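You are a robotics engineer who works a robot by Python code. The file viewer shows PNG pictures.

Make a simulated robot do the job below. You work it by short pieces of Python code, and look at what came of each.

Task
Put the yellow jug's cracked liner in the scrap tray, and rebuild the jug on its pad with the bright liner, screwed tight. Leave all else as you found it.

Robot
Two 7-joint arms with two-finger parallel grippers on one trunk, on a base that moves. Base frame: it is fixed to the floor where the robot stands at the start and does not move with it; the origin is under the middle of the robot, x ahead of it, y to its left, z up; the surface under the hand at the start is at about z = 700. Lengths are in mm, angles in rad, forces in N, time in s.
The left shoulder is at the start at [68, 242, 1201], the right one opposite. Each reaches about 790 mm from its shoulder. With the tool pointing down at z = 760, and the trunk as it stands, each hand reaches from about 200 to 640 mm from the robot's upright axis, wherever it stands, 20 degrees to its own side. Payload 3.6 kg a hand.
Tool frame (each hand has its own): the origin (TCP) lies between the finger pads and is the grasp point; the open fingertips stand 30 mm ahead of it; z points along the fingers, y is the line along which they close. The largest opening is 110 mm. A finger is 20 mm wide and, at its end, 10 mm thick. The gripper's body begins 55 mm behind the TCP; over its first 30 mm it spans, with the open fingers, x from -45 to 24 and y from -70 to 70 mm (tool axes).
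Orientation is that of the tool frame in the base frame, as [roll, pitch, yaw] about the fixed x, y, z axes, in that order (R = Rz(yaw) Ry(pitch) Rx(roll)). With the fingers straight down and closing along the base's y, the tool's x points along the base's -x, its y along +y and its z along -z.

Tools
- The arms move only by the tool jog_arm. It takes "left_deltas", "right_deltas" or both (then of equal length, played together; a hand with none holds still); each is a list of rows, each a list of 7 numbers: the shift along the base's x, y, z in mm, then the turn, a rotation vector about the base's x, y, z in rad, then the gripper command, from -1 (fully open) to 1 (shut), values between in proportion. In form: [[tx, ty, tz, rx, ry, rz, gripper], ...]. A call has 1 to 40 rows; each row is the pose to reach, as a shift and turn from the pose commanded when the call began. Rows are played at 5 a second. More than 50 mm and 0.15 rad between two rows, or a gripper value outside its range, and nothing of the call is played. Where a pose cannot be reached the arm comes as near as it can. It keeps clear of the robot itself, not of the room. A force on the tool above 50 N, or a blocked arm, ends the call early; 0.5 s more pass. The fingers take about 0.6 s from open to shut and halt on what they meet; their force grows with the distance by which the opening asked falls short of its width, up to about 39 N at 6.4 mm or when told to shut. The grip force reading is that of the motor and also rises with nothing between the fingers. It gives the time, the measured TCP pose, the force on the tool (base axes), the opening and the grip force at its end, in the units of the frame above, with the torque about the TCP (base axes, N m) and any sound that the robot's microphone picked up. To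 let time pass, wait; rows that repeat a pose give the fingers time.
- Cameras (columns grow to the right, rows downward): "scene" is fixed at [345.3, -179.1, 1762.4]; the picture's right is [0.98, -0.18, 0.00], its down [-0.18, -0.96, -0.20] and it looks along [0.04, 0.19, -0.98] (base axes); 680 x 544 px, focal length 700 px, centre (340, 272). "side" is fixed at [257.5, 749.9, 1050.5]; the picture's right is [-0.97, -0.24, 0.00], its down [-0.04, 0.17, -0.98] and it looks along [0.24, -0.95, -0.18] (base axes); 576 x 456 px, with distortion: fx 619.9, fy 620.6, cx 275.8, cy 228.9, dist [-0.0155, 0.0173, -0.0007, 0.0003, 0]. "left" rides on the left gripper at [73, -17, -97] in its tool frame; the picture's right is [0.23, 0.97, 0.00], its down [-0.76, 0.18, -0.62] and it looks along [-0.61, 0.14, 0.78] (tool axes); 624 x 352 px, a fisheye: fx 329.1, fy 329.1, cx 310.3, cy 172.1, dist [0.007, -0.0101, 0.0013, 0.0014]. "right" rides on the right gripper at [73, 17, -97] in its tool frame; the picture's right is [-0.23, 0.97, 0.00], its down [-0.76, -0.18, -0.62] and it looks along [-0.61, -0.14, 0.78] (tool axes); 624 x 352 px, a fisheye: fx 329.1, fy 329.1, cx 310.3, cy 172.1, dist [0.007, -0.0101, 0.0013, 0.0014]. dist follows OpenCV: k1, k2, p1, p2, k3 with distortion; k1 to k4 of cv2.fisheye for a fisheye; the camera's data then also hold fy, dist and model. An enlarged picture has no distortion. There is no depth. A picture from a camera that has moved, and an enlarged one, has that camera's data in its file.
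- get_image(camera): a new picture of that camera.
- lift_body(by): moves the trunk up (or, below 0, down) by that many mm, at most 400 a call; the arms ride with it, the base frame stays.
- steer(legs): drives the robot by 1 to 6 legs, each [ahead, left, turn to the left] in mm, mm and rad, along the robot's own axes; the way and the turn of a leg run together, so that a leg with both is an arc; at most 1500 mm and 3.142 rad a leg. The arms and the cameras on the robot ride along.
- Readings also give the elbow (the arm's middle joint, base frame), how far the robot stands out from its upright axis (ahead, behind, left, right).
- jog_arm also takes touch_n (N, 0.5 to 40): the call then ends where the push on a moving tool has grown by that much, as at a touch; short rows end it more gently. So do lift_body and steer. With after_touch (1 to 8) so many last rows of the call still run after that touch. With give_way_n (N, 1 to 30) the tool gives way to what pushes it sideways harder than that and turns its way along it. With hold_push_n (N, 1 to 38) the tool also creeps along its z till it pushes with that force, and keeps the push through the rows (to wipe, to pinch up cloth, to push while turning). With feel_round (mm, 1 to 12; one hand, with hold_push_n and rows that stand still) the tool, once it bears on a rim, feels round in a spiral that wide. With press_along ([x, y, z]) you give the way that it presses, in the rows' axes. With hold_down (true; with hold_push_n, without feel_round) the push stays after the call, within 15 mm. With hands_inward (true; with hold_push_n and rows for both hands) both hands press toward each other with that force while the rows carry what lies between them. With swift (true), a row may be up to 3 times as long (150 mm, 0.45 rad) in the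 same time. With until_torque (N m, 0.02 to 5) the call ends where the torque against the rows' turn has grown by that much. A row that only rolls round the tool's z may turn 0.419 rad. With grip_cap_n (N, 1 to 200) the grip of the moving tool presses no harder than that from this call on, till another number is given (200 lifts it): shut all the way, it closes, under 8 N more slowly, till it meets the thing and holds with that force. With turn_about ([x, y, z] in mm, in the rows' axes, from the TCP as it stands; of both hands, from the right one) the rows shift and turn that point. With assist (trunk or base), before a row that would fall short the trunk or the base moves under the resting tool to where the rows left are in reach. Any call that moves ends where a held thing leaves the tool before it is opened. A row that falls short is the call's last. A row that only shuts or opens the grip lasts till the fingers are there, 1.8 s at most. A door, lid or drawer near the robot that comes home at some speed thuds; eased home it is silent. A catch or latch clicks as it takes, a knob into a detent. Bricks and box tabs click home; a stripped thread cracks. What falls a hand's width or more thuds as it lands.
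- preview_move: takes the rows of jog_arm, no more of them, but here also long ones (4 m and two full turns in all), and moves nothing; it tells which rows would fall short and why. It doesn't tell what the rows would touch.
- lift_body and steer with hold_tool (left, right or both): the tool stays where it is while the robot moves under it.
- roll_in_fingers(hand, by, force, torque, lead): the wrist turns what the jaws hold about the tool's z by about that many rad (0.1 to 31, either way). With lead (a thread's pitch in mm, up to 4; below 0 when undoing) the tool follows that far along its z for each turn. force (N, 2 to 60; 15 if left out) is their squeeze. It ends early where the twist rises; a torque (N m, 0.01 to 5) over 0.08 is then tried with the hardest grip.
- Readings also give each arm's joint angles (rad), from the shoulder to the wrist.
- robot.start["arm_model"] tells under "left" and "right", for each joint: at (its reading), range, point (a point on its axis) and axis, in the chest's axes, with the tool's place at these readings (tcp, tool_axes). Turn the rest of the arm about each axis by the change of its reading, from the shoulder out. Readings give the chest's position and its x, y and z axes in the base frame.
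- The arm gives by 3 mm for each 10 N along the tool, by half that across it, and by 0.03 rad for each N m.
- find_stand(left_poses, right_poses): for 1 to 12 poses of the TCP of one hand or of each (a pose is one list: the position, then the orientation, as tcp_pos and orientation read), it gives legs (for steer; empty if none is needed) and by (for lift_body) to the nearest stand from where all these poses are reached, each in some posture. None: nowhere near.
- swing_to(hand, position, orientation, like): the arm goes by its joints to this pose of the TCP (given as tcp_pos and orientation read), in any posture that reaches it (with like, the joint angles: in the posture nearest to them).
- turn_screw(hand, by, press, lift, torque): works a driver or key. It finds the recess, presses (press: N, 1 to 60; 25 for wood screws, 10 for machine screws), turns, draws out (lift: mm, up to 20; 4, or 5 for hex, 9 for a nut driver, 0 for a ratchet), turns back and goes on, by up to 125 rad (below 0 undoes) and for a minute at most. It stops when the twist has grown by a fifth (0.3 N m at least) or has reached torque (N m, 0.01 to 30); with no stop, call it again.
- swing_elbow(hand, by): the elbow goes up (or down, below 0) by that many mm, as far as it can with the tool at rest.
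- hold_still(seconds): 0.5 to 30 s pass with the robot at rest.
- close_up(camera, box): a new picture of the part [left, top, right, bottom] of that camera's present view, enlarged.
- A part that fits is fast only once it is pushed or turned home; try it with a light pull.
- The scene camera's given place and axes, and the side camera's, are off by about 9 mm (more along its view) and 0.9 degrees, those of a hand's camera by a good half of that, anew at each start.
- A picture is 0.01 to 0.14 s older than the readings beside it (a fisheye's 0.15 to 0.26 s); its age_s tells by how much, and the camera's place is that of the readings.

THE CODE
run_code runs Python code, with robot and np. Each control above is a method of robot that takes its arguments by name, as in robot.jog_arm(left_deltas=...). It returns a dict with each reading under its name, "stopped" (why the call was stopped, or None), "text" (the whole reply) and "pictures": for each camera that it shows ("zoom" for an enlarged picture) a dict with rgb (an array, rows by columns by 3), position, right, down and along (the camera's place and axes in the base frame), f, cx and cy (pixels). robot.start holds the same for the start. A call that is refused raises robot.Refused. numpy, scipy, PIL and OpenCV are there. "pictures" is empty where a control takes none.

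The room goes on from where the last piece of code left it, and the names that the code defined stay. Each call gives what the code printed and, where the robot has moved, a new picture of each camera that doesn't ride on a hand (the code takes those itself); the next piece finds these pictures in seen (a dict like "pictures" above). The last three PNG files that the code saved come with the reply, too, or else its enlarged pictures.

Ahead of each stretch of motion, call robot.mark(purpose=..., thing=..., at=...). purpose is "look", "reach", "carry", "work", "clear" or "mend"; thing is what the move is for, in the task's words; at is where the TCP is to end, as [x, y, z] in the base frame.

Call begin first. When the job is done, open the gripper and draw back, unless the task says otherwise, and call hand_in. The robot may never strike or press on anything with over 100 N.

Request:
begin()

```text
The code runs in /workdir/runs/start0.
time_s: 0.0
left_tcp_pos: [411.5, -34.2, 1010.7]
left_orientation: [-3.141, -0.002, 3.141]
left_ft_force: [-1.1, 0.5, -0.2]
left_ft_torque: [-0.03, 0.02, -0.01]
left_width: 109.8
left_finger_force: 0.1
left_joint angles: [1.759, 0.136, -1.63, 1.707, 2.194, -1.829, 2.145]
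left_elbow: [380.3, 254.8, 1216.3]
right_tcp_pos: [318.6, -443.8, 990.5]
right_orientation: [-3.141, 0.0, -3.141]
right_ft_force: [-0.2, -0.3, 0.9]
right_ft_torque: [-0.02, -0.01, -0.02]
right_width: 109.8
right_finger_force: 0.0
right_joint angles: [0.185, 2.053, -0.457, 2.21, -1.686, 1.155, -3.004]
right_elbow: [87.7, -525.8, 1335.0]
trunk travel left (down, up): [-317.0, 446.0]
robot x, y, heading: [1.6, -0.3, 0.001]
stands out: [469.0, 270.0, 312.0, 599.0]
chest position: [47.2, -1.0, 1203.1]
chest axes: [[0.9911, 0.0, -0.1333], [0.0, 1.0, 0.0002], [0.1333, -0.0002, 0.9911]]
at 0 s; pictures: scene, side
```

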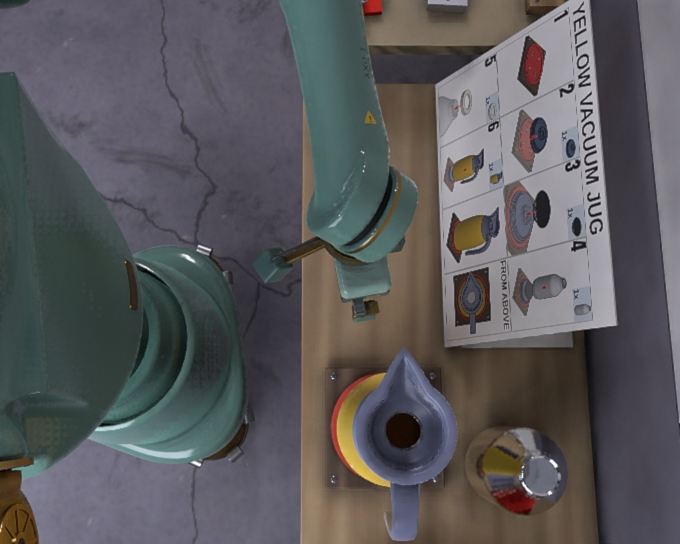

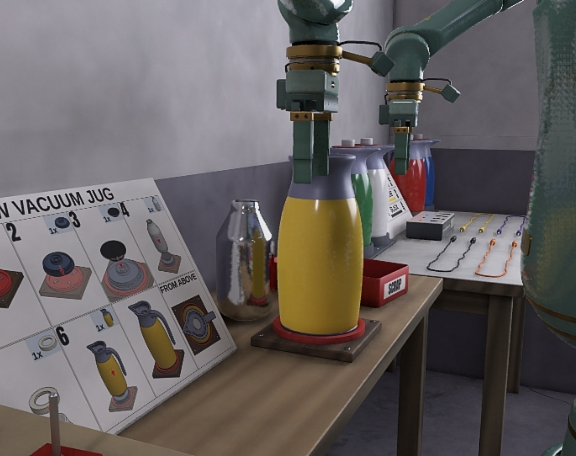

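```python
from PIL import Image
import cv2, json
print(robot.start.keys())
print(robot.start['arm_model'])
def save(p,name,rot=None,scale=1):
    a=p['rgb']
    if rot is not None: a=np.rot90(a,rot)
    im=Image.fromarray(np.ascontiguousarray(a))
    if scale!=1: im=im.resize((int(im.width*scale),int(im.height*scale)),Image.LANCZOS)
    im.save(name)
def zoom(cam,box,name,rot=None,scale=1):
    r=robot.close_up(camera=cam,box=box)
    p=r['pictures']['zoom']
    save(p,name,rot,scale)
    return p
p=zoom('scene',[425,0,625,180],'a.png',1)
print({k:v for k,v in p.items() if k!='rgb'},p['rgb'].shape)
p=zoom('scene',[425,170,625,350],'b.png',1)
p=zoom('side',[0,170,250,440],'c.png')
```

```text
dict_keys(['stopped', 'text', 'time_s', 'left_tcp_pos', 'left_orientation', 'left_ft_force', 'left_ft_torque', 'left_width', 'left_finger_force', 'left_joint angles', 'left_elbow', 'right_tcp_pos', 'right_orientation', 'right_ft_force', 'right_ft_torque', 'right_width', 'right_finger_force', 'right_joint angles', 'right_elbow', 'trunk travel left (down, up)', 'robot x, y, heading', 'stands out', 'chest position', 'chest axes', 'pictures', 'arm_model'])
{'left': {'at': [1.75982, 0.13544, -1.63049, 1.70658, 2.19423, -1.82858, 2.14484], 'range': [[-1.15192, 2.96706], [-0.40143, 2.56563], [-2.56563, 2.56563], [0.03491, 2.51327], [-2.86234, 2.86234], [-2.86234, 2.86234], [-3.00197, 3.00197]], 'point': [[19.4, 173.9, 0.2], [19.4, 242.0, 0.2], [110.5, 254.6, 17.6], [327.2, 255.3, 57.4], [356.9, 163.3, 57.4], [359.0, -32.2, 46.0], [366.3, -32.2, -8.5]], 'axis': [[0.0, -1.0, 0.0002], [-0.1884, 0.0002, 0.9821], [-0.9731, -0.1351, -0.1867], [0.1802, 0.0589, -0.9819], [-0.0106, 0.9983, 0.0579], [-0.7879, 0.4695, 0.3985], [-0.1336, 0.0001, 0.991]], 'slides': [False, False, False, False, False, False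, False], 'tcp': [384.3, -32.2, -142.3], 'tool_axes': [[-0.991, -0.0011, -0.1335], [-0.0011, 1.0, -0.0003], [0.1336, -0.0001, -0.991]]}, 'right': {'at': [0.18448, 2.05198, -0.45763, 2.20889, -1.68599, 1.15558, -3.00458], 'range': [[-1.15192, 2.96706], [-0.40143, 2.56563], [-2.56563, 2.56563], [0.03491, 2.51327], [-2.86234, 2.86234], [-2.86234, 2.86234], [-3.00197, 3.00197]], 'point': [[19.4, -173.4, 0.2], [19.4, -241.5, 0.3], [11.5, -324.4, 42.9], [20.7, -524.0, 135.9], [110.5, -514.8, 101.4], [270.5, -443.6, 13.7], [277.8, -443.6, -40.8]], 'axis': [[0.0, -1.0, 0.0002], [-0.983, 0.0, -0.1838], [-0.0851, -0.8863, 0.4552], [0.2882, 0.4154, 0.8628], [0.8168, 0.3636, -0.4479], [-0.05, 0.8578, -0.5116], [0.1332, -0.0002, -0.9911]], 'slides': [False, False, False, False, False, False, False], 'tcp': [295.8, -443.6, -174.6], 'tool_axes': [[-0.9911, 0.0007, -0.1332], [0.0007, 1.0, -0.0002], [0.1332, -0.0002, -0.9911]]}}
{'position': array([ 345.3, -179.1, 1762.4]), 'right': array([ 0.9837, -0.1796,  0.    ]), 'down': array([-0.176 , -0.9644, -0.1971]), 'along': array([ 0.0354,  0.1939, -0.9804]), 'f': 2116.7, 'cx': -219.1, 'cy': 822.0, 'age_s': 0.026} (544, 680, 3)
at 0 s; pictures: a.png, b.png, c.png
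```

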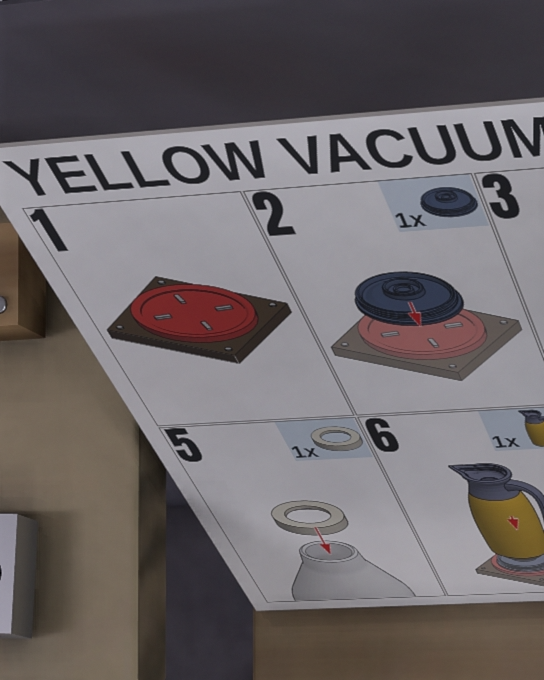

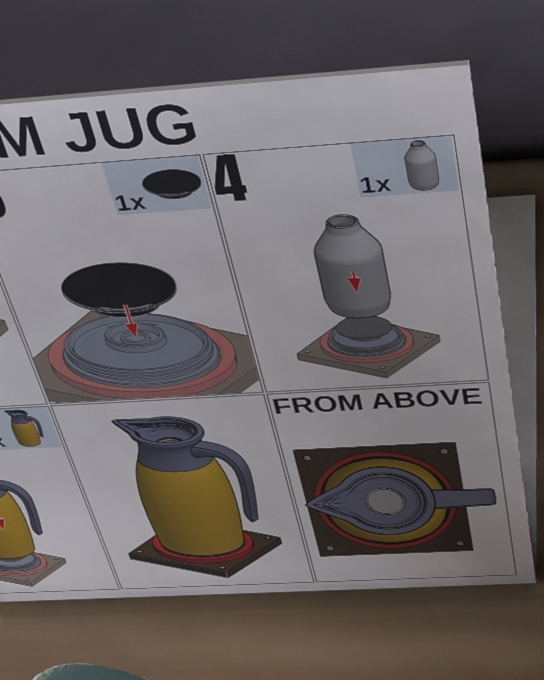

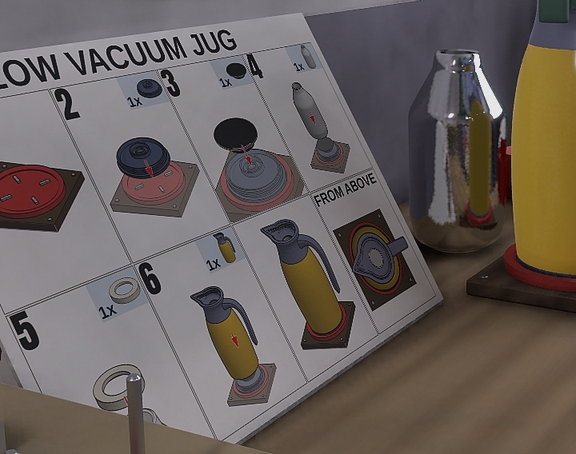

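```python
p=zoom('scene',[435,40,545,140],'a.png',1,1.5)
p=zoom('scene',[490,100,600,260],'b.png',1,1.5)
p=zoom('scene',[435,140,545,260],'c.png',1,1.5)
```

```text
at 0 s; pictures: a.png, b.png, c.png
```

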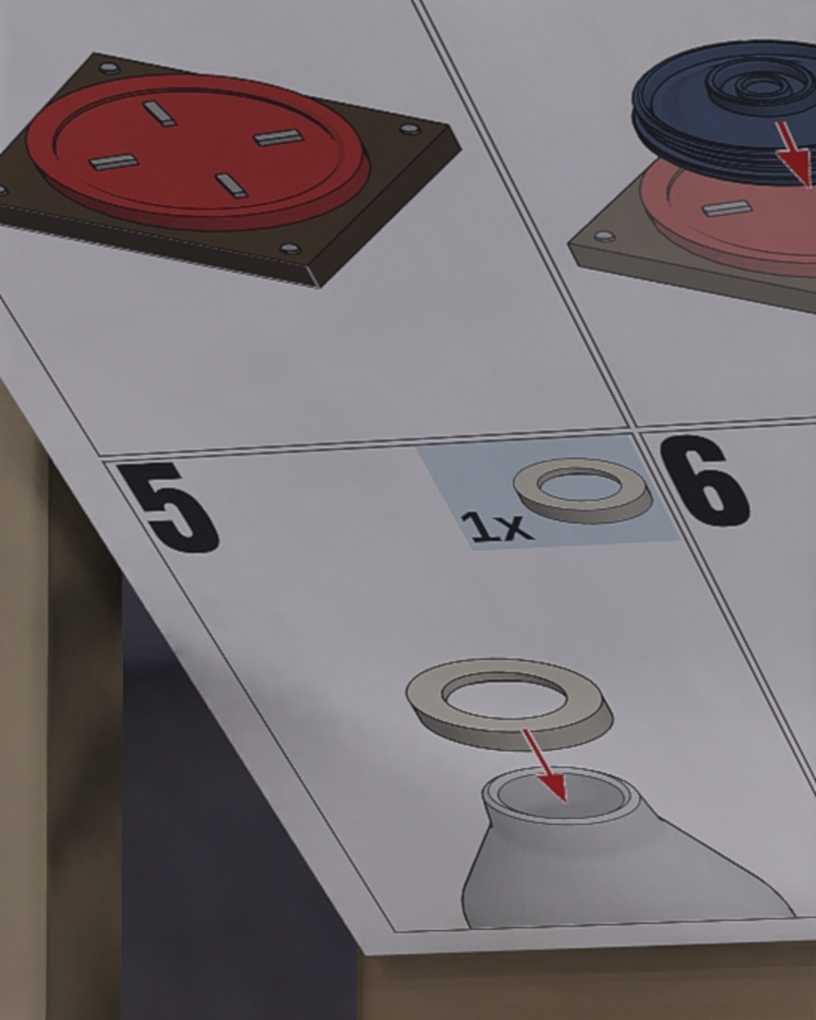

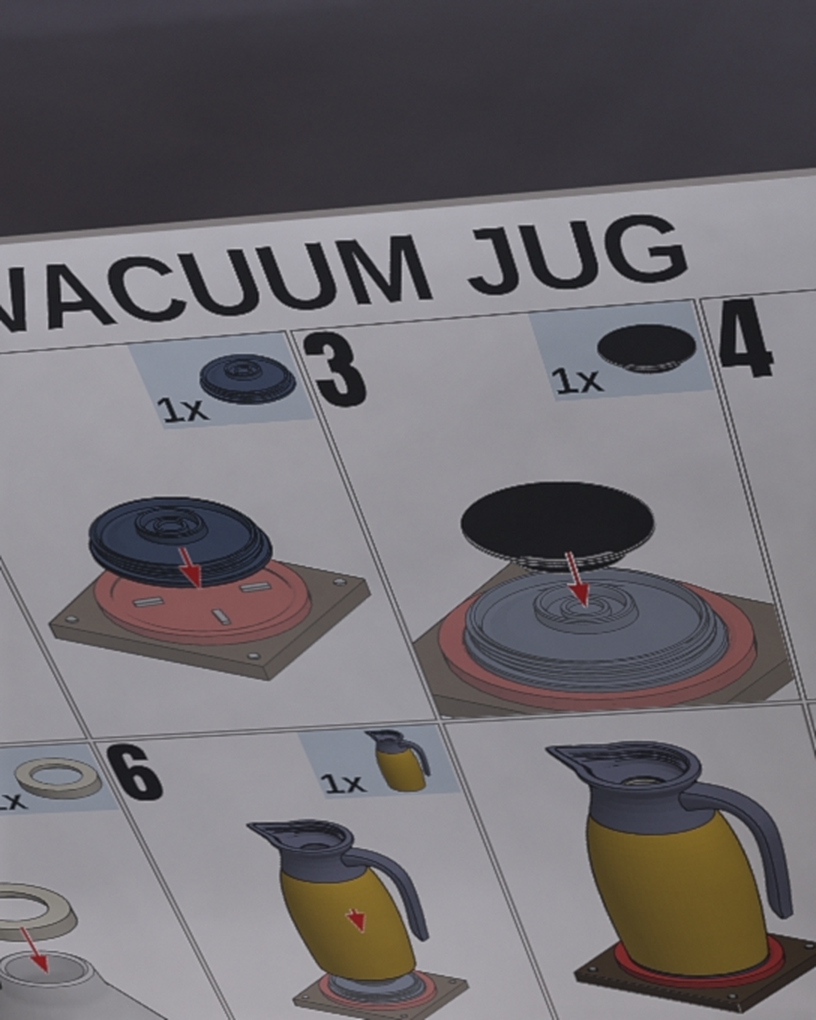

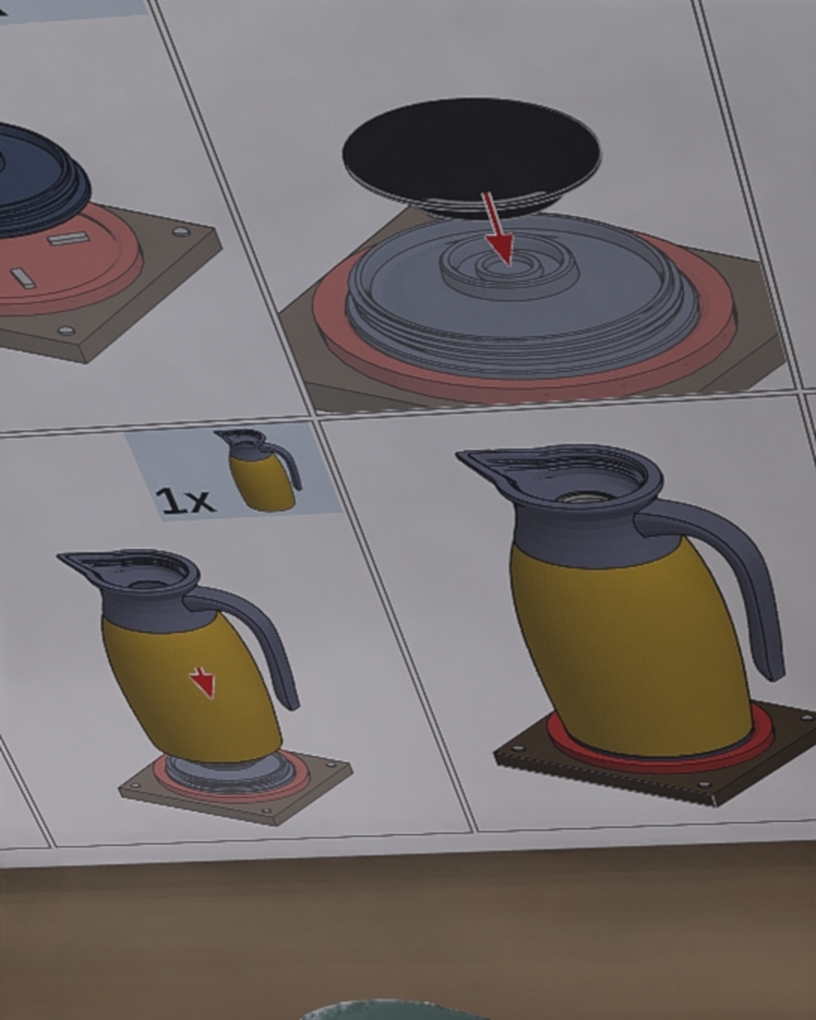

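```python
p=zoom('scene',[310,340,580,544],'a.png',None,1.5)
p=zoom('side',[205,130,455,370],'b.png',None,1.7)
p=zoom('side',[240,290,400,370],'c.png',None,1.7)
```

```text
at 0 s; pictures: a.png, b.png, c.png
```

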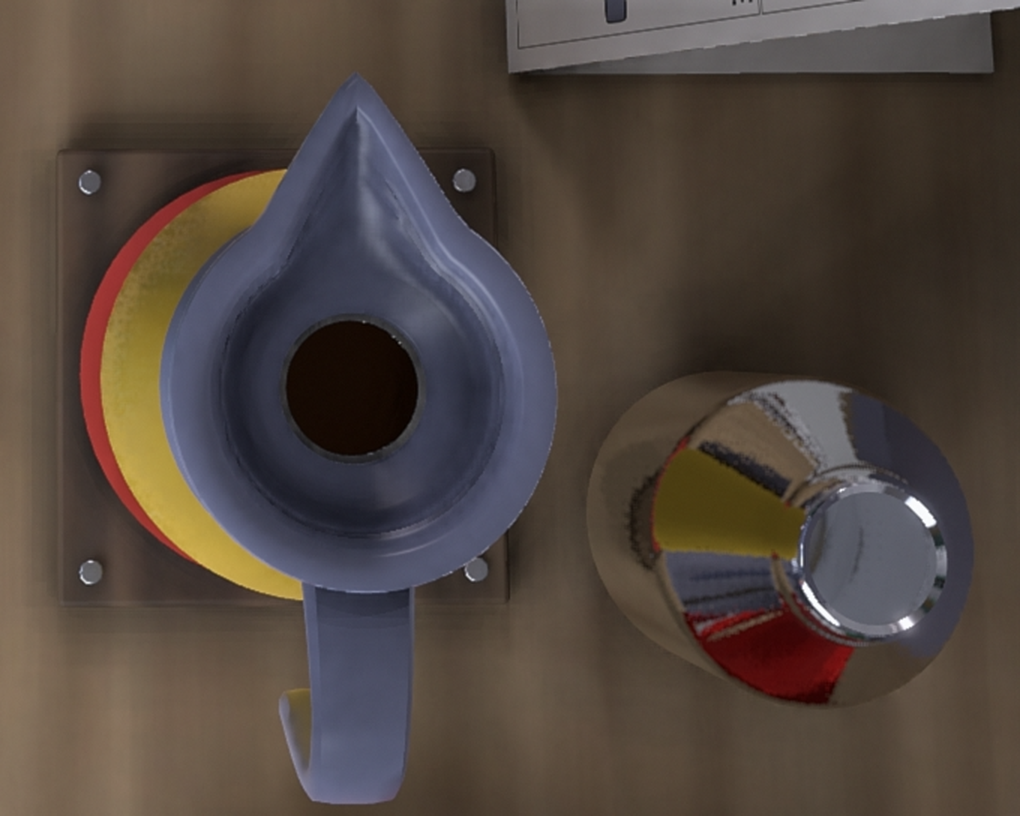

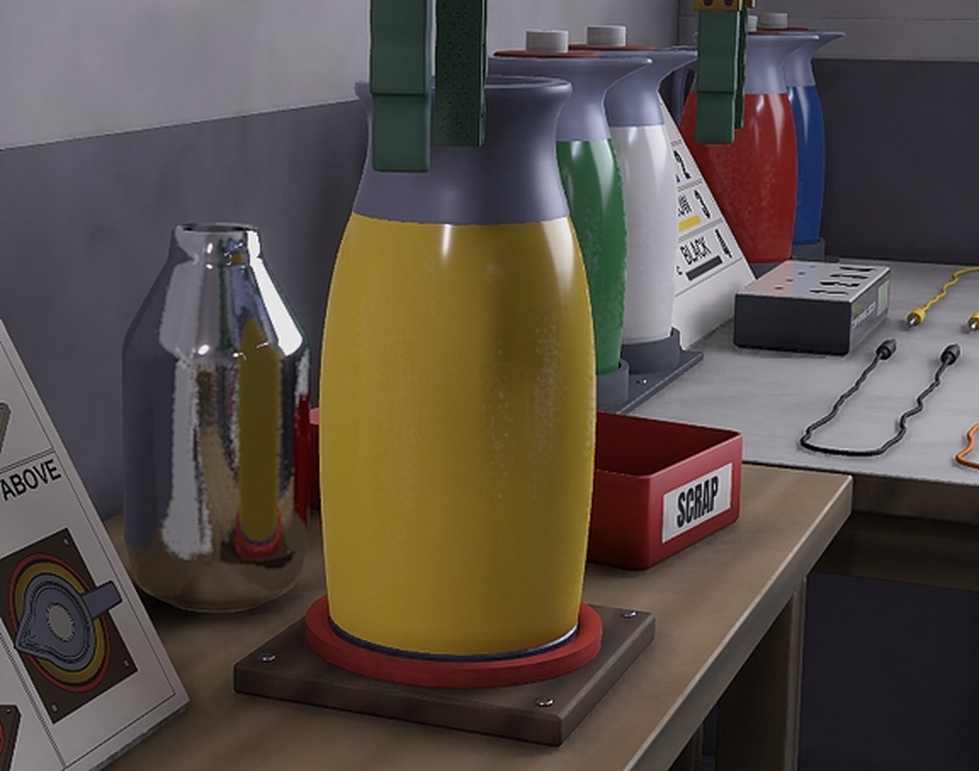

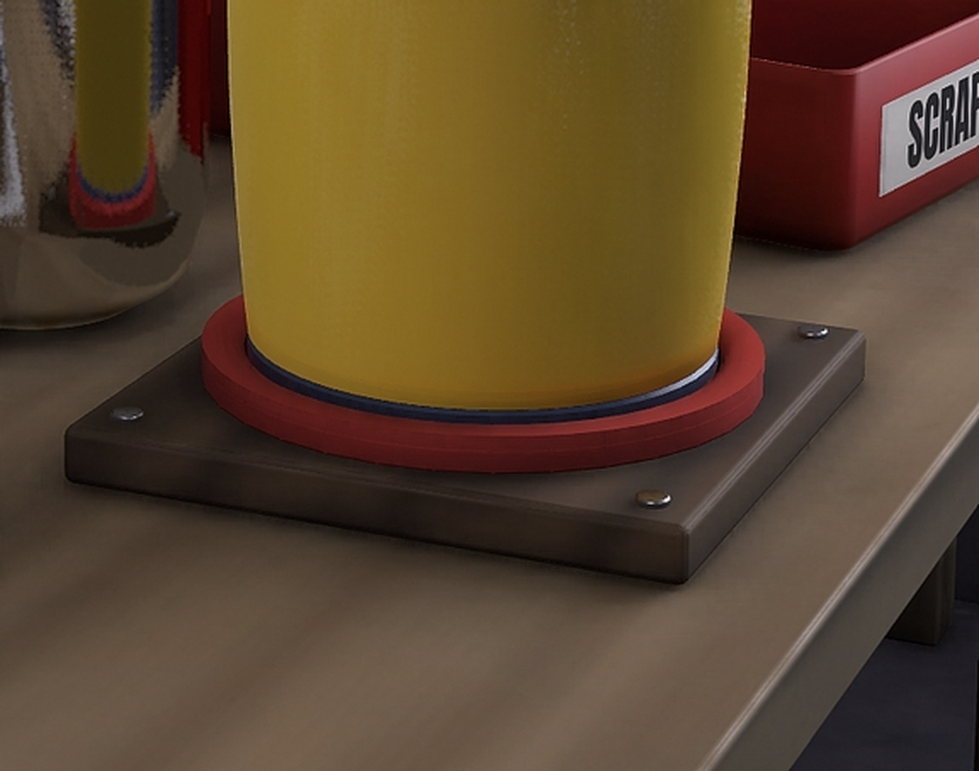

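```python
def img(cam,name=None,scale=1.6):
    r=robot.get_image(camera=cam)
    p=r['pictures'][cam]
    if name: save(p,name,None,scale)
    return p
L0=img('left','a.png'); R0=img('right','b.png')
print({k:v for k,v in L0.items() if k!='rgb'})
print({k:v for k,v in R0.items() if k!='rgb'})
S0=img('scene'); D0=img('side')
print({k:v for k,v in D0.items() if k!='rgb'})
```

```text
{'position': array([ 339.2,  -50.2, 1108.6]), 'right': array([-2.280e-01,  9.737e-01,  8.000e-04]), 'down': array([0.762 , 0.1778, 0.6226]), 'along': array([ 0.6061,  0.1426, -0.7825]), 'f': 329.1, 'cx': 310.3, 'cy': 172.1, 'fy': 329.1, 'dist': array([ 0.007 , -0.0101,  0.0013,  0.0014]), 'model': 'fisheye', 'age_s': 0.229}
{'position': array([ 244.5, -427.2, 1088.3]), 'right': array([ 2.291e-01,  9.734e-01, -8.000e-04]), 'down': array([ 0.7608, -0.1785,  0.624 ]), 'along': array([ 0.6072, -0.1436, -0.7814]), 'f': 329.1, 'cx': 310.3, 'cy': 172.1, 'fy': 329.1, 'dist': array([ 0.007 , -0.0101,  0.0013,  0.0014]), 'model': 'fisheye', 'age_s': 0.2}
{'position': array([ 257.5,  749.9, 1050.5]), 'right': array([-0.9698, -0.244 ,  0.    ]), 'down': array([-0.044 ,  0.175 , -0.9836]), 'along': array([ 0.24  , -0.9538, -0.1804]), 'f': 619.9, 'cx': 275.8, 'cy': 228.9, 'fy': 620.6, 'dist': array([-0.0155,  0.0173, -0.0007,  0.0003,  0.    ]), 'model': 'radial', 'age_s': 0.02}
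at 0 s; pictures: a.png, b.png
```

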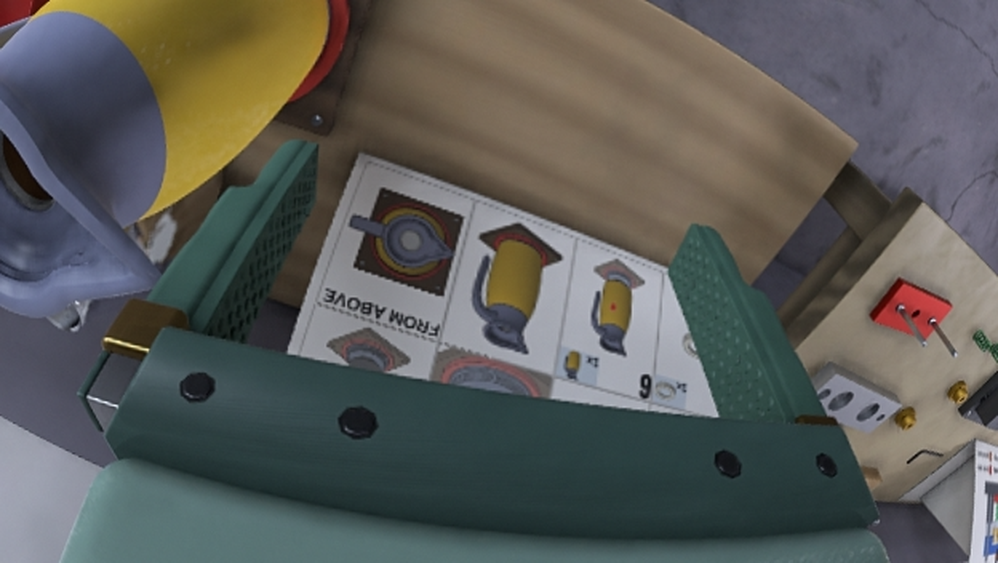

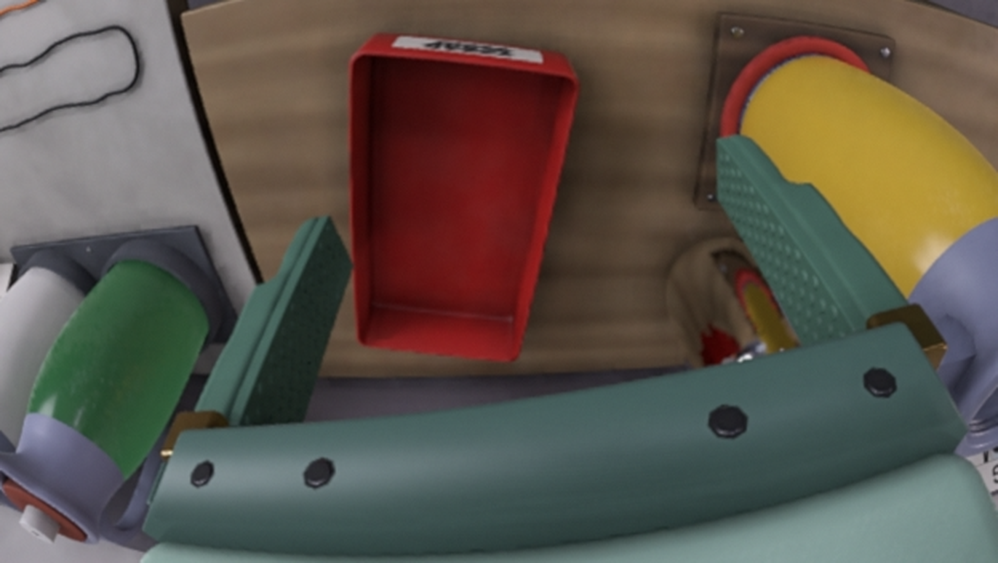

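```python
from scipy.spatial.transform import Rotation as Rot
from scipy.optimize import least_squares
np.set_printoptions(precision=2,suppress=True,linewidth=160)
def camR(p):
    M=np.array([p['right'],p['down'],p['along']],float).T
    U,S,Vt=np.linalg.svd(M); return U@Vt
def ray(p,u,v):
    fy=p.get('fy',p['f'])
    K=np.array([[p['f'],0,p['cx']],[0,fy,p['cy']],[0,0,1.]])
    pt=np.array([[[u,v]]],float)
    if p.get('model')=='fisheye':
        x,y=cv2.fisheye.undistortPoints(pt,K,np.array(p['dist'],float))[0,0]
    elif p.get('model')=='radial':
        x,y=cv2.undistortPoints(pt,K,np.array(p['dist'],float))[0,0]
    else:
        x,y=(u-p['cx'])/p['f'],(v-p['cy'])/fy
    d=camR(p)@np.array([x,y,1.]); return np.array(p['position'],float),d/np.linalg.norm(d)
def proj(p,X):
    X=np.atleast_2d(np.array(X,float))
    c=(X-np.array(p['position']))@camR(p)
    fy=p.get('fy',p['f'])
    if p.get('model')=='fisheye':
        r=np.hypot(c[:,0],c[:,1]); th=np.arctan2(r,c[:,2]); k=p['dist']
        td=th*(1+k[0]*th**2+k[1]*th**4+k[2]*th**6+k[3]*th**8)
        s=td/np.maximum(r,1e-9); x=c[:,0]*s; y=c[:,1]*s
    else:
        x=c[:,0]/c[:,2]; y=c[:,1]/c[:,2]
        if p.get('model')=='radial':
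            k1,k2,p1,p2,k3=p['dist']; r2=x*x+y*y; f=1+k1*r2+k2*r2**2+k3*r2**3
            x,y=x*f+2*p1*x*y+p2*(r2+2*x*x), y*f+p1*(r2+2*y*y)+2*p2*x*y
    return np.stack([p['f']*x+p['cx'],fy*y+p['cy']],1)
def onz(p,u,v,z):
    o,d=ray(p,u,v); return o+d*(z-o[2])/d[2]
def tri(*obs):
    A=np.zeros((3,3));b=np.zeros(3);rs=[]
    for p,u,v in obs:
        o,d=ray(p,u,v); M=np.eye(3)-np.outer(d,d); A+=M;b+=M@o; rs.append((o,M))
    X=np.linalg.solve(A,b); return X,[round(float(np.linalg.norm(M@(X-o))),1) for o,M in rs]
Zs=zoom('scene',[310,340,580,544],'a.png',None,1.5)
Zd=zoom('side',[205,130,455,370],'b.png',None,1.7)
Zd2=zoom('side',[240,290,400,370],'c.png',None,1.7)
def s(p,u,v,k): return (p,(u+.5)/k-.5,(v+.5)/k-.5)
print('screw near-left(+y,-x)',tri(s(Zs,90,182,1.5),s(Zd2,653,498,1.7)))
print('screw far-left(+y,+x)',tri(s(Zs,464,180,1.5),s(Zd2,126,414,1.7)))
print('screw near-right(-y,-x)',tri(s(Zs,91,572,1.5),s(Zd2,813,331,1.7)))
for q in [(90,182),(464,180),(91,572),(476,569)]: print(onz(*s(Zs,*q,1.5),714))
for q in [(737,32),(886,52),(711,197)]: print('R',onz(*s(R0,*q,1.6),714))
print('L',onz(*s(L0,317,120,1.6),714))
print('liner top',tri(s(Zs,872,560,1.5),s(Zd,217,228,1.7)))
print('jug top',tri(s(Zs,359,395,1.5),s(Zd,463,87,1.7)))
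print('spout',tri(s(Zs,356,73,1.5),s(L0,161,275,1.6)))
import os
for f in ['a.png','b.png','c.png']: os.remove(f)
```

```text
screw near-left(+y,-x) (array([ 357.05, -123.34,  710.3 ]), [11.4, 11.4])
screw far-left(+y,+x) (array([ 499.52, -148.49,  709.39]), [8.7, 8.7])
screw near-right(-y,-x) (array([ 331.59, -269.47,  706.76]), [11.9, 11.9])
[ 345.76 -124.94  714.  ]
[ 490.31 -150.53  714.  ]
[ 319.93 -270.    714.  ]
[ 464.64 -295.3   714.  ]
R [ 350.97 -269.56  714.  ]
R [ 376.46 -123.62  714.  ]
R [ 493.17 -296.71  714.  ]
L [ 519.51 -159.07  714.  ]
liner top (array([ 570.9 , -293.24,  900.35]), [4.6, 4.6])
jug top (array([ 417.82, -211.04,  985.7 ]), [7.3, 7.3])
spout (array([ 427.5 , -121.1 , 1015.87]), [4.0, 4.0])
at 0 s; pictures: 015_zoom.png, 016_zoom.png, 017_zoom.png
```

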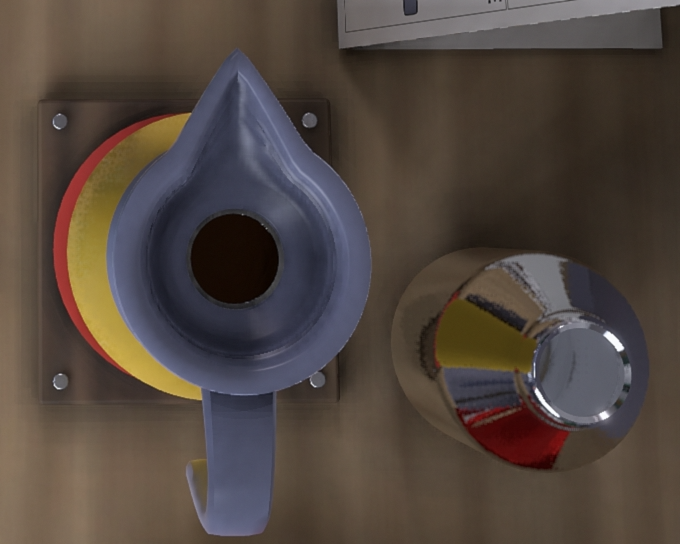

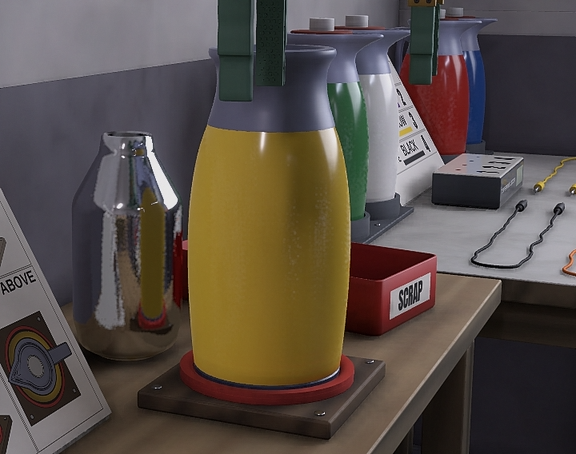

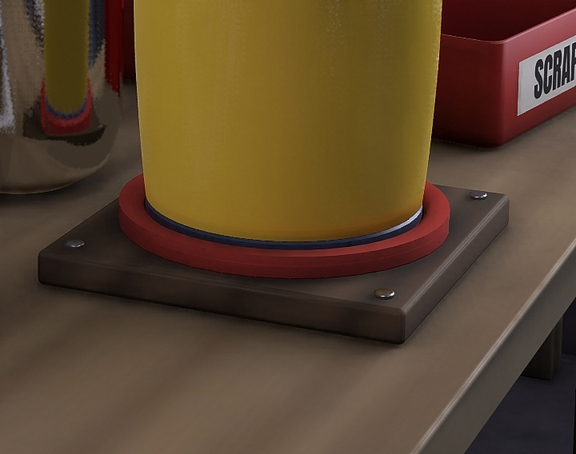

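```python
Zf1=zoom('side',[270,100,360,190],'a.png',None,1.7)
Zf2=zoom('side',[365,110,440,185],'b.png',None,1.7)
Zf3=zoom('scene',[320,245,420,335],'c.png',None,1.5)
def tips(pos,ori,w):
    R=Rot.from_euler('xyz',ori).as_matrix(); out={}
    for sy in(-1,1):
        for sx in(-1,1):
            for o in (0,10):
                out[(sy,sx,o)]=np.array(pos)+R@np.array([sx*10,sy*(w/2+o),30])
    return out
st=robot.start
TL=tips(st['left_tcp_pos'],st['left_orientation'],109.8); TR=tips(st['right_tcp_pos'],st['right_orientation'],109.8)
for k in TL: print(k,TL[k],proj(Zf1,TL[k])*1.7,proj(Zf3,TL[k])*1.5,proj(L0,TL[k])*1.6,'|',TR[k],proj(Zf2,TR[k])*1.7,proj(R0,TR[k])*1.6)
```

```text
(-1, -1, 0) [421.41 -89.12 980.71] [[438.62 572.44]] [[712.04 679.97]] [[300.65 192.86]] | [ 328.63 -498.71  960.53] [[412.75 529.82]] [[337.35 266.01]]
(-1, -1, 10) [421.4  -99.12 980.72] [[450.56 567.5 ]] [[727.71 759.11]] [[269.02 187.48]] | [ 328.64 -508.71  960.54] [[415.84 526.1 ]] [[310.35 271.76]]
(-1, 1, 0) [401.41 -89.11 980.75] [[562.08 574.7 ]] [[553.48 708.68]] [[303.21 130.45]] | [ 308.63 -498.72  960.53] [[519.21 531.69]] [[311.57 214.09]]
(-1, 1, 10) [401.4  -99.11 980.76] [[572.72 569.71]] [[568.76 787.97]] [[269.45 125.38]] | [ 308.64 -508.72  960.54] [[521.49 527.94]] [[283.63 221.38]]
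(1, -1, 0) [421.47  20.68 980.65] [[287.4 635. ]] [[ 545.04 -163.9 ]] [[656.37 261.43]] | [ 328.57 -388.91  960.47] [[375.28 574.85]] [[690.8  197.67]]
(1, -1, 10) [421.48  30.68 980.64] [[271.5  641.58]] [[ 530.26 -238.54]] [[683.54 267.27]] | [ 328.56 -378.91  960.46] [[371.51 579.38]] [[722.29 192.22]]
(1, 1, 0) [401.47  20.69 980.69] [[427.29 637.99]] [[ 390.51 -136.73]] [[682.2 208.9]] | [ 308.57 -388.92  960.47] [[491.58 577.1 ]] [[688.2 135.9]]
(1, 1, 10) [401.48  30.69 980.68] [[413.1  644.65]] [[ 376.09 -211.5 ]] [[710.3 216.3]] | [ 308.56 -378.92  960.46] [[488.8  581.66]] [[721.83 130.72]]
at 0 s; pictures: a.png, b.png, c.png
```

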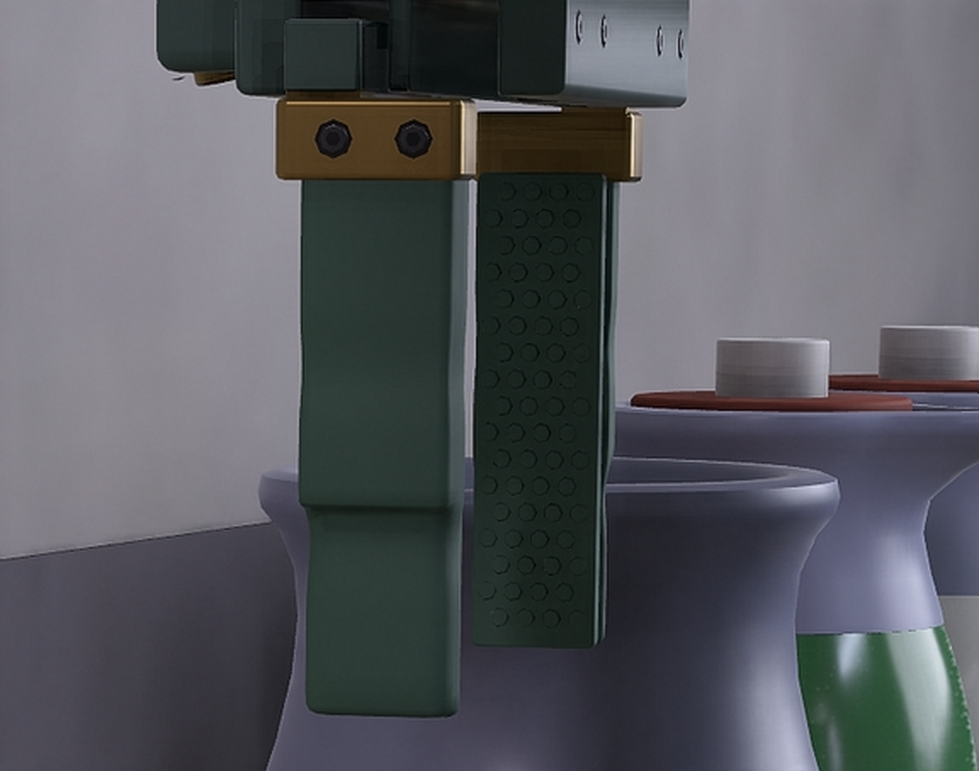

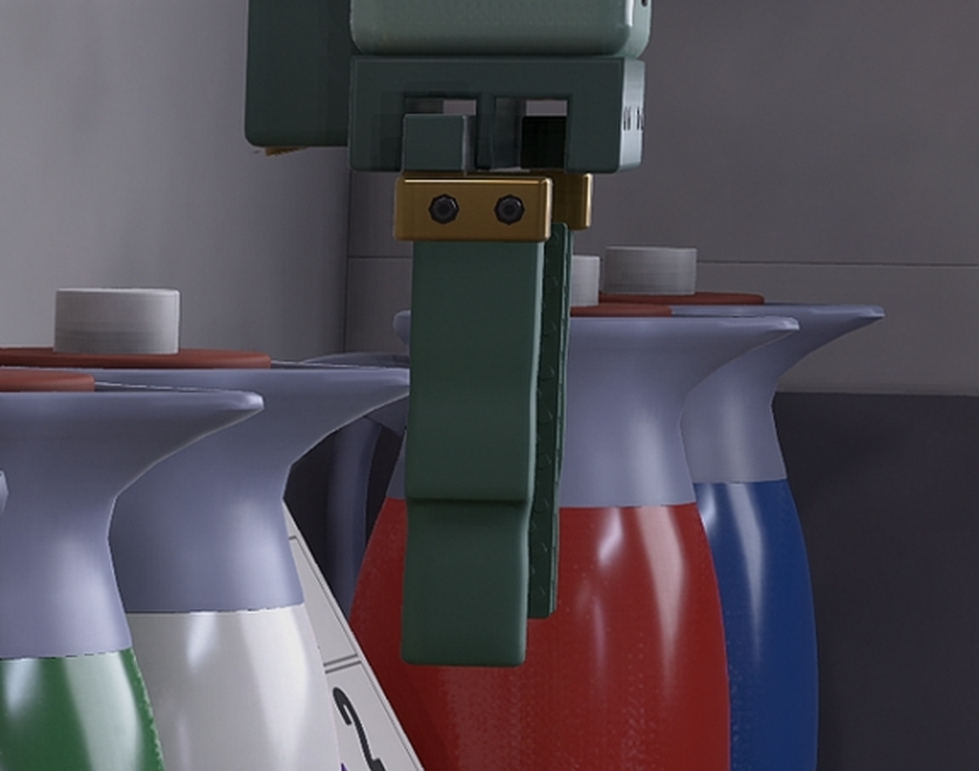

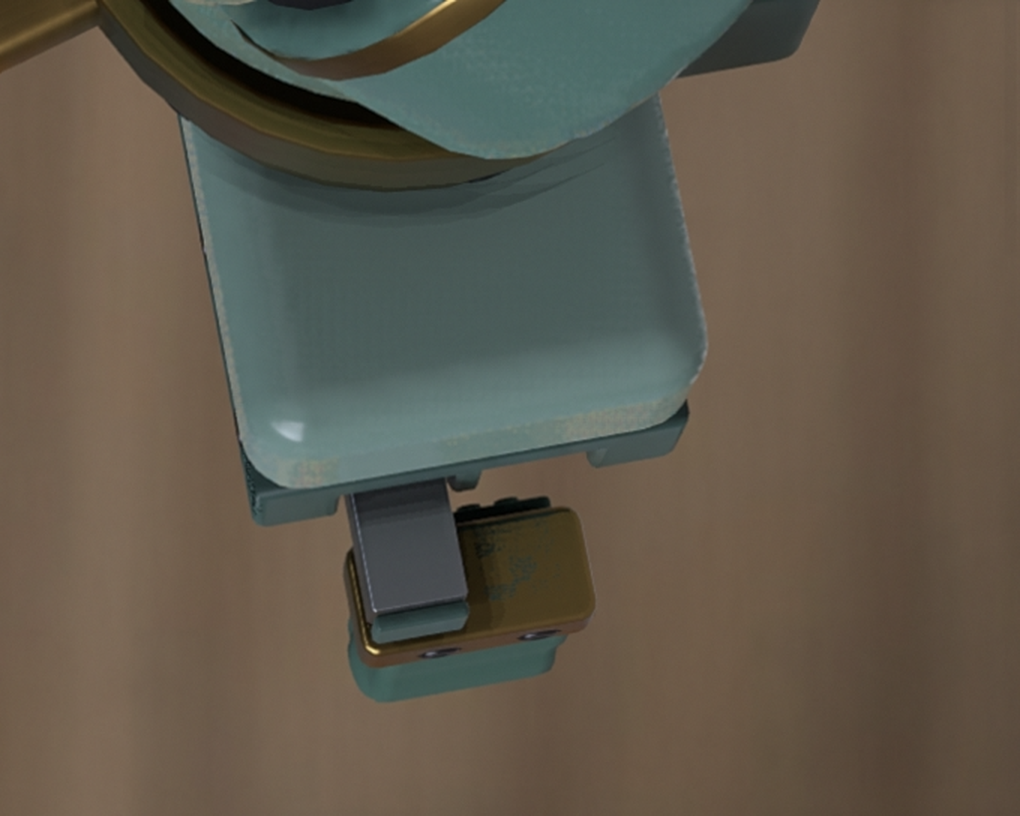

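```python
ZR1=zoom('right',[410,0,590,140],'a.png',None,1.7)
ZR2=zoom('right',[170,10,390,240],'b.png',None,1.7)
ZL1=zoom('left',[140,40,260,140],'c.png',None,1.7)
print({k:v for k,v in ZR1.items() if k!='rgb'})
```

```text
{'position': array([ 244.5, -427.2, 1088.3]), 'right': array([ 0.23,  0.97, -0.  ]), 'down': array([ 0.76, -0.18,  0.62]), 'along': array([ 0.61, -0.14, -0.78]), 'f': 619.1, 'cx': -194.1, 'cy': 594.8, 'age_s': 0.2}
at 0 s; pictures: a.png, b.png, c.png
```

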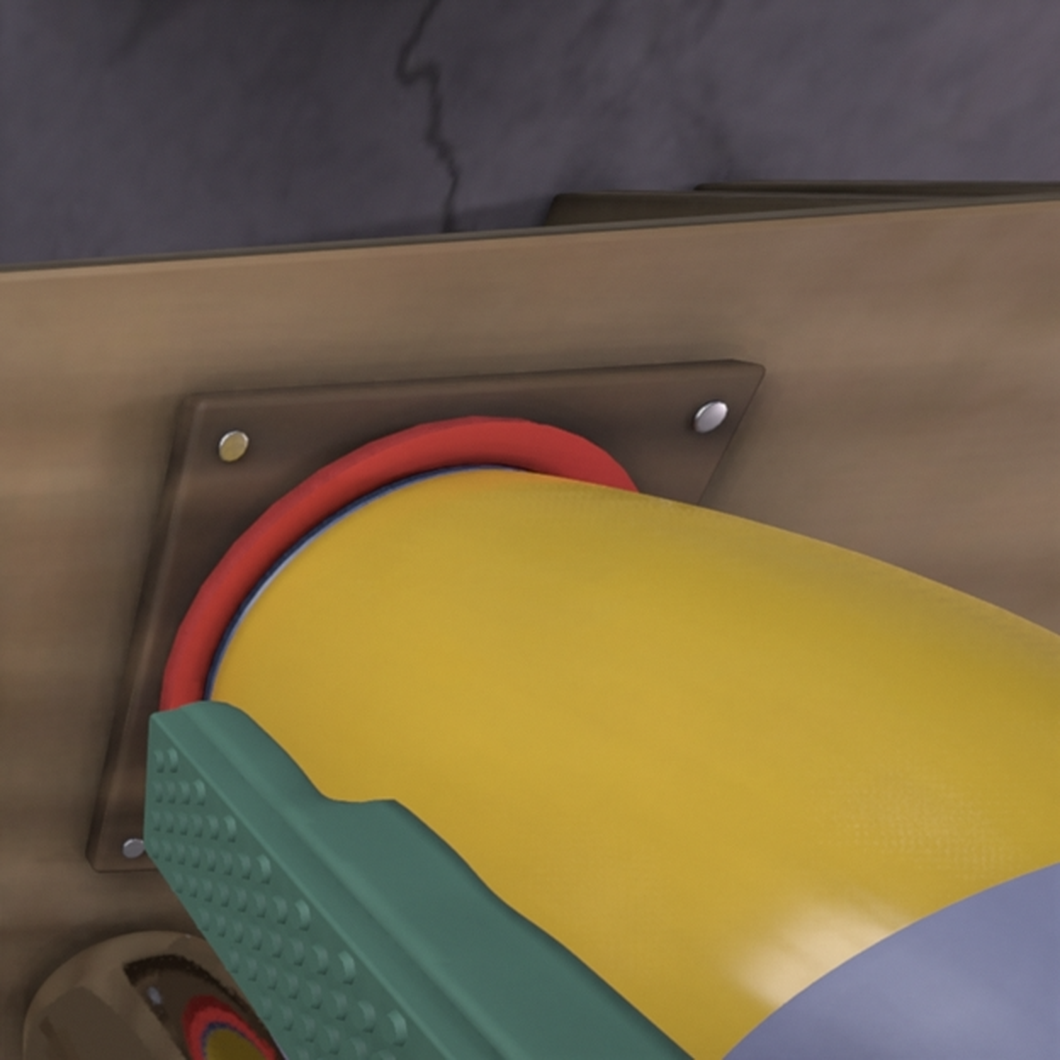

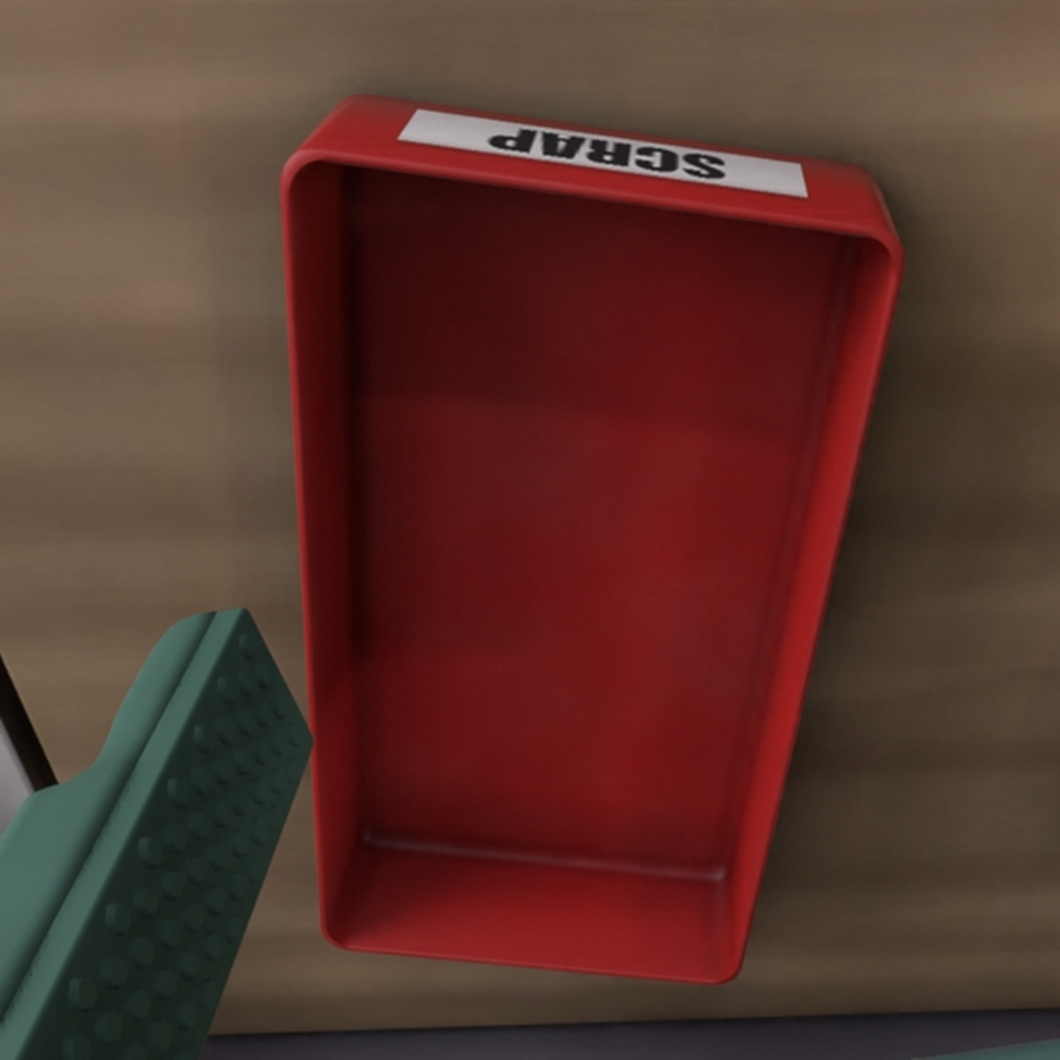

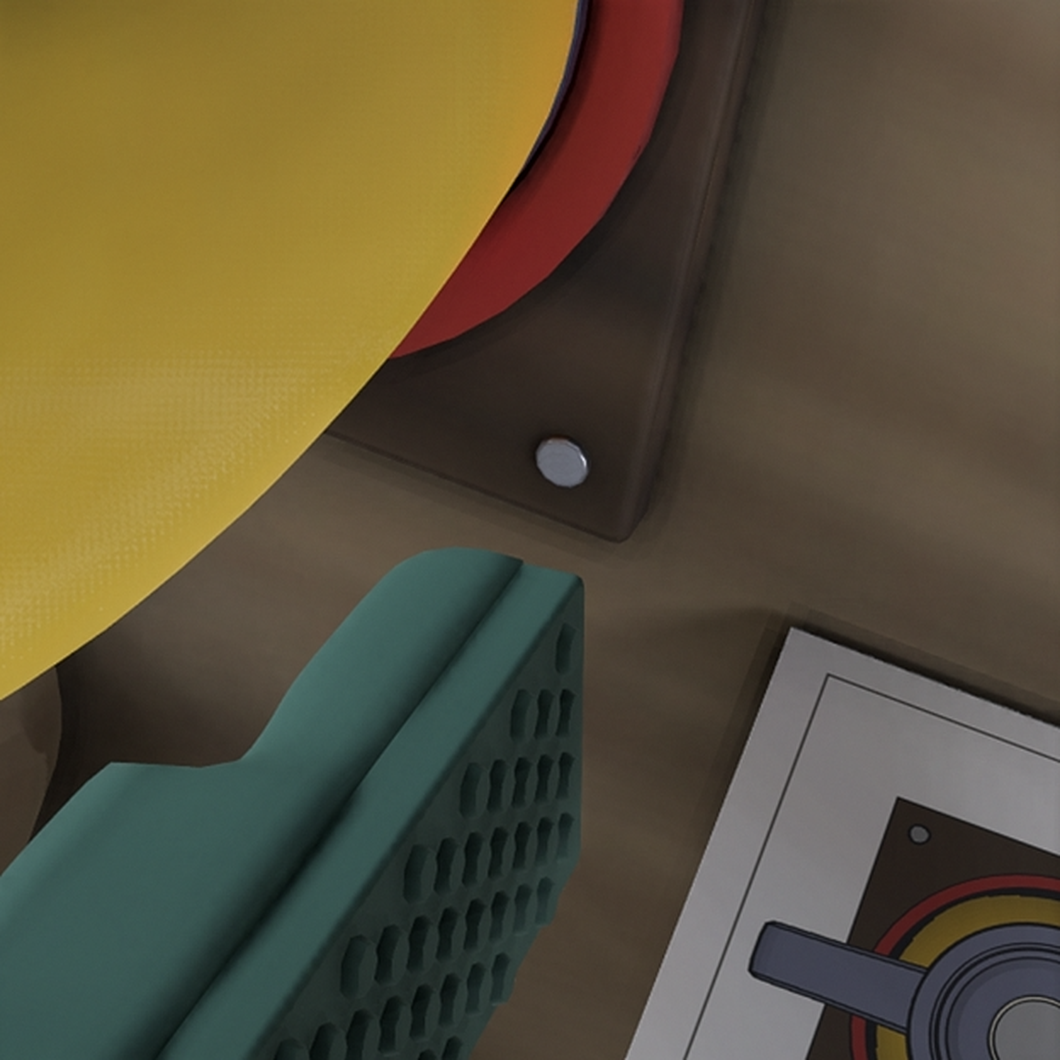

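```python
ZL2=zoom('left',[390,60,620,290],'a.png',None,1.7)
Zd3=zoom('side',[340,240,460,335],'b.png',None,1.7)
Zs2=zoom('scene',[280,0,480,160],'c.png',None,1.5)
```

```text
at 0 s; pictures: a.png, b.png, c.png
```

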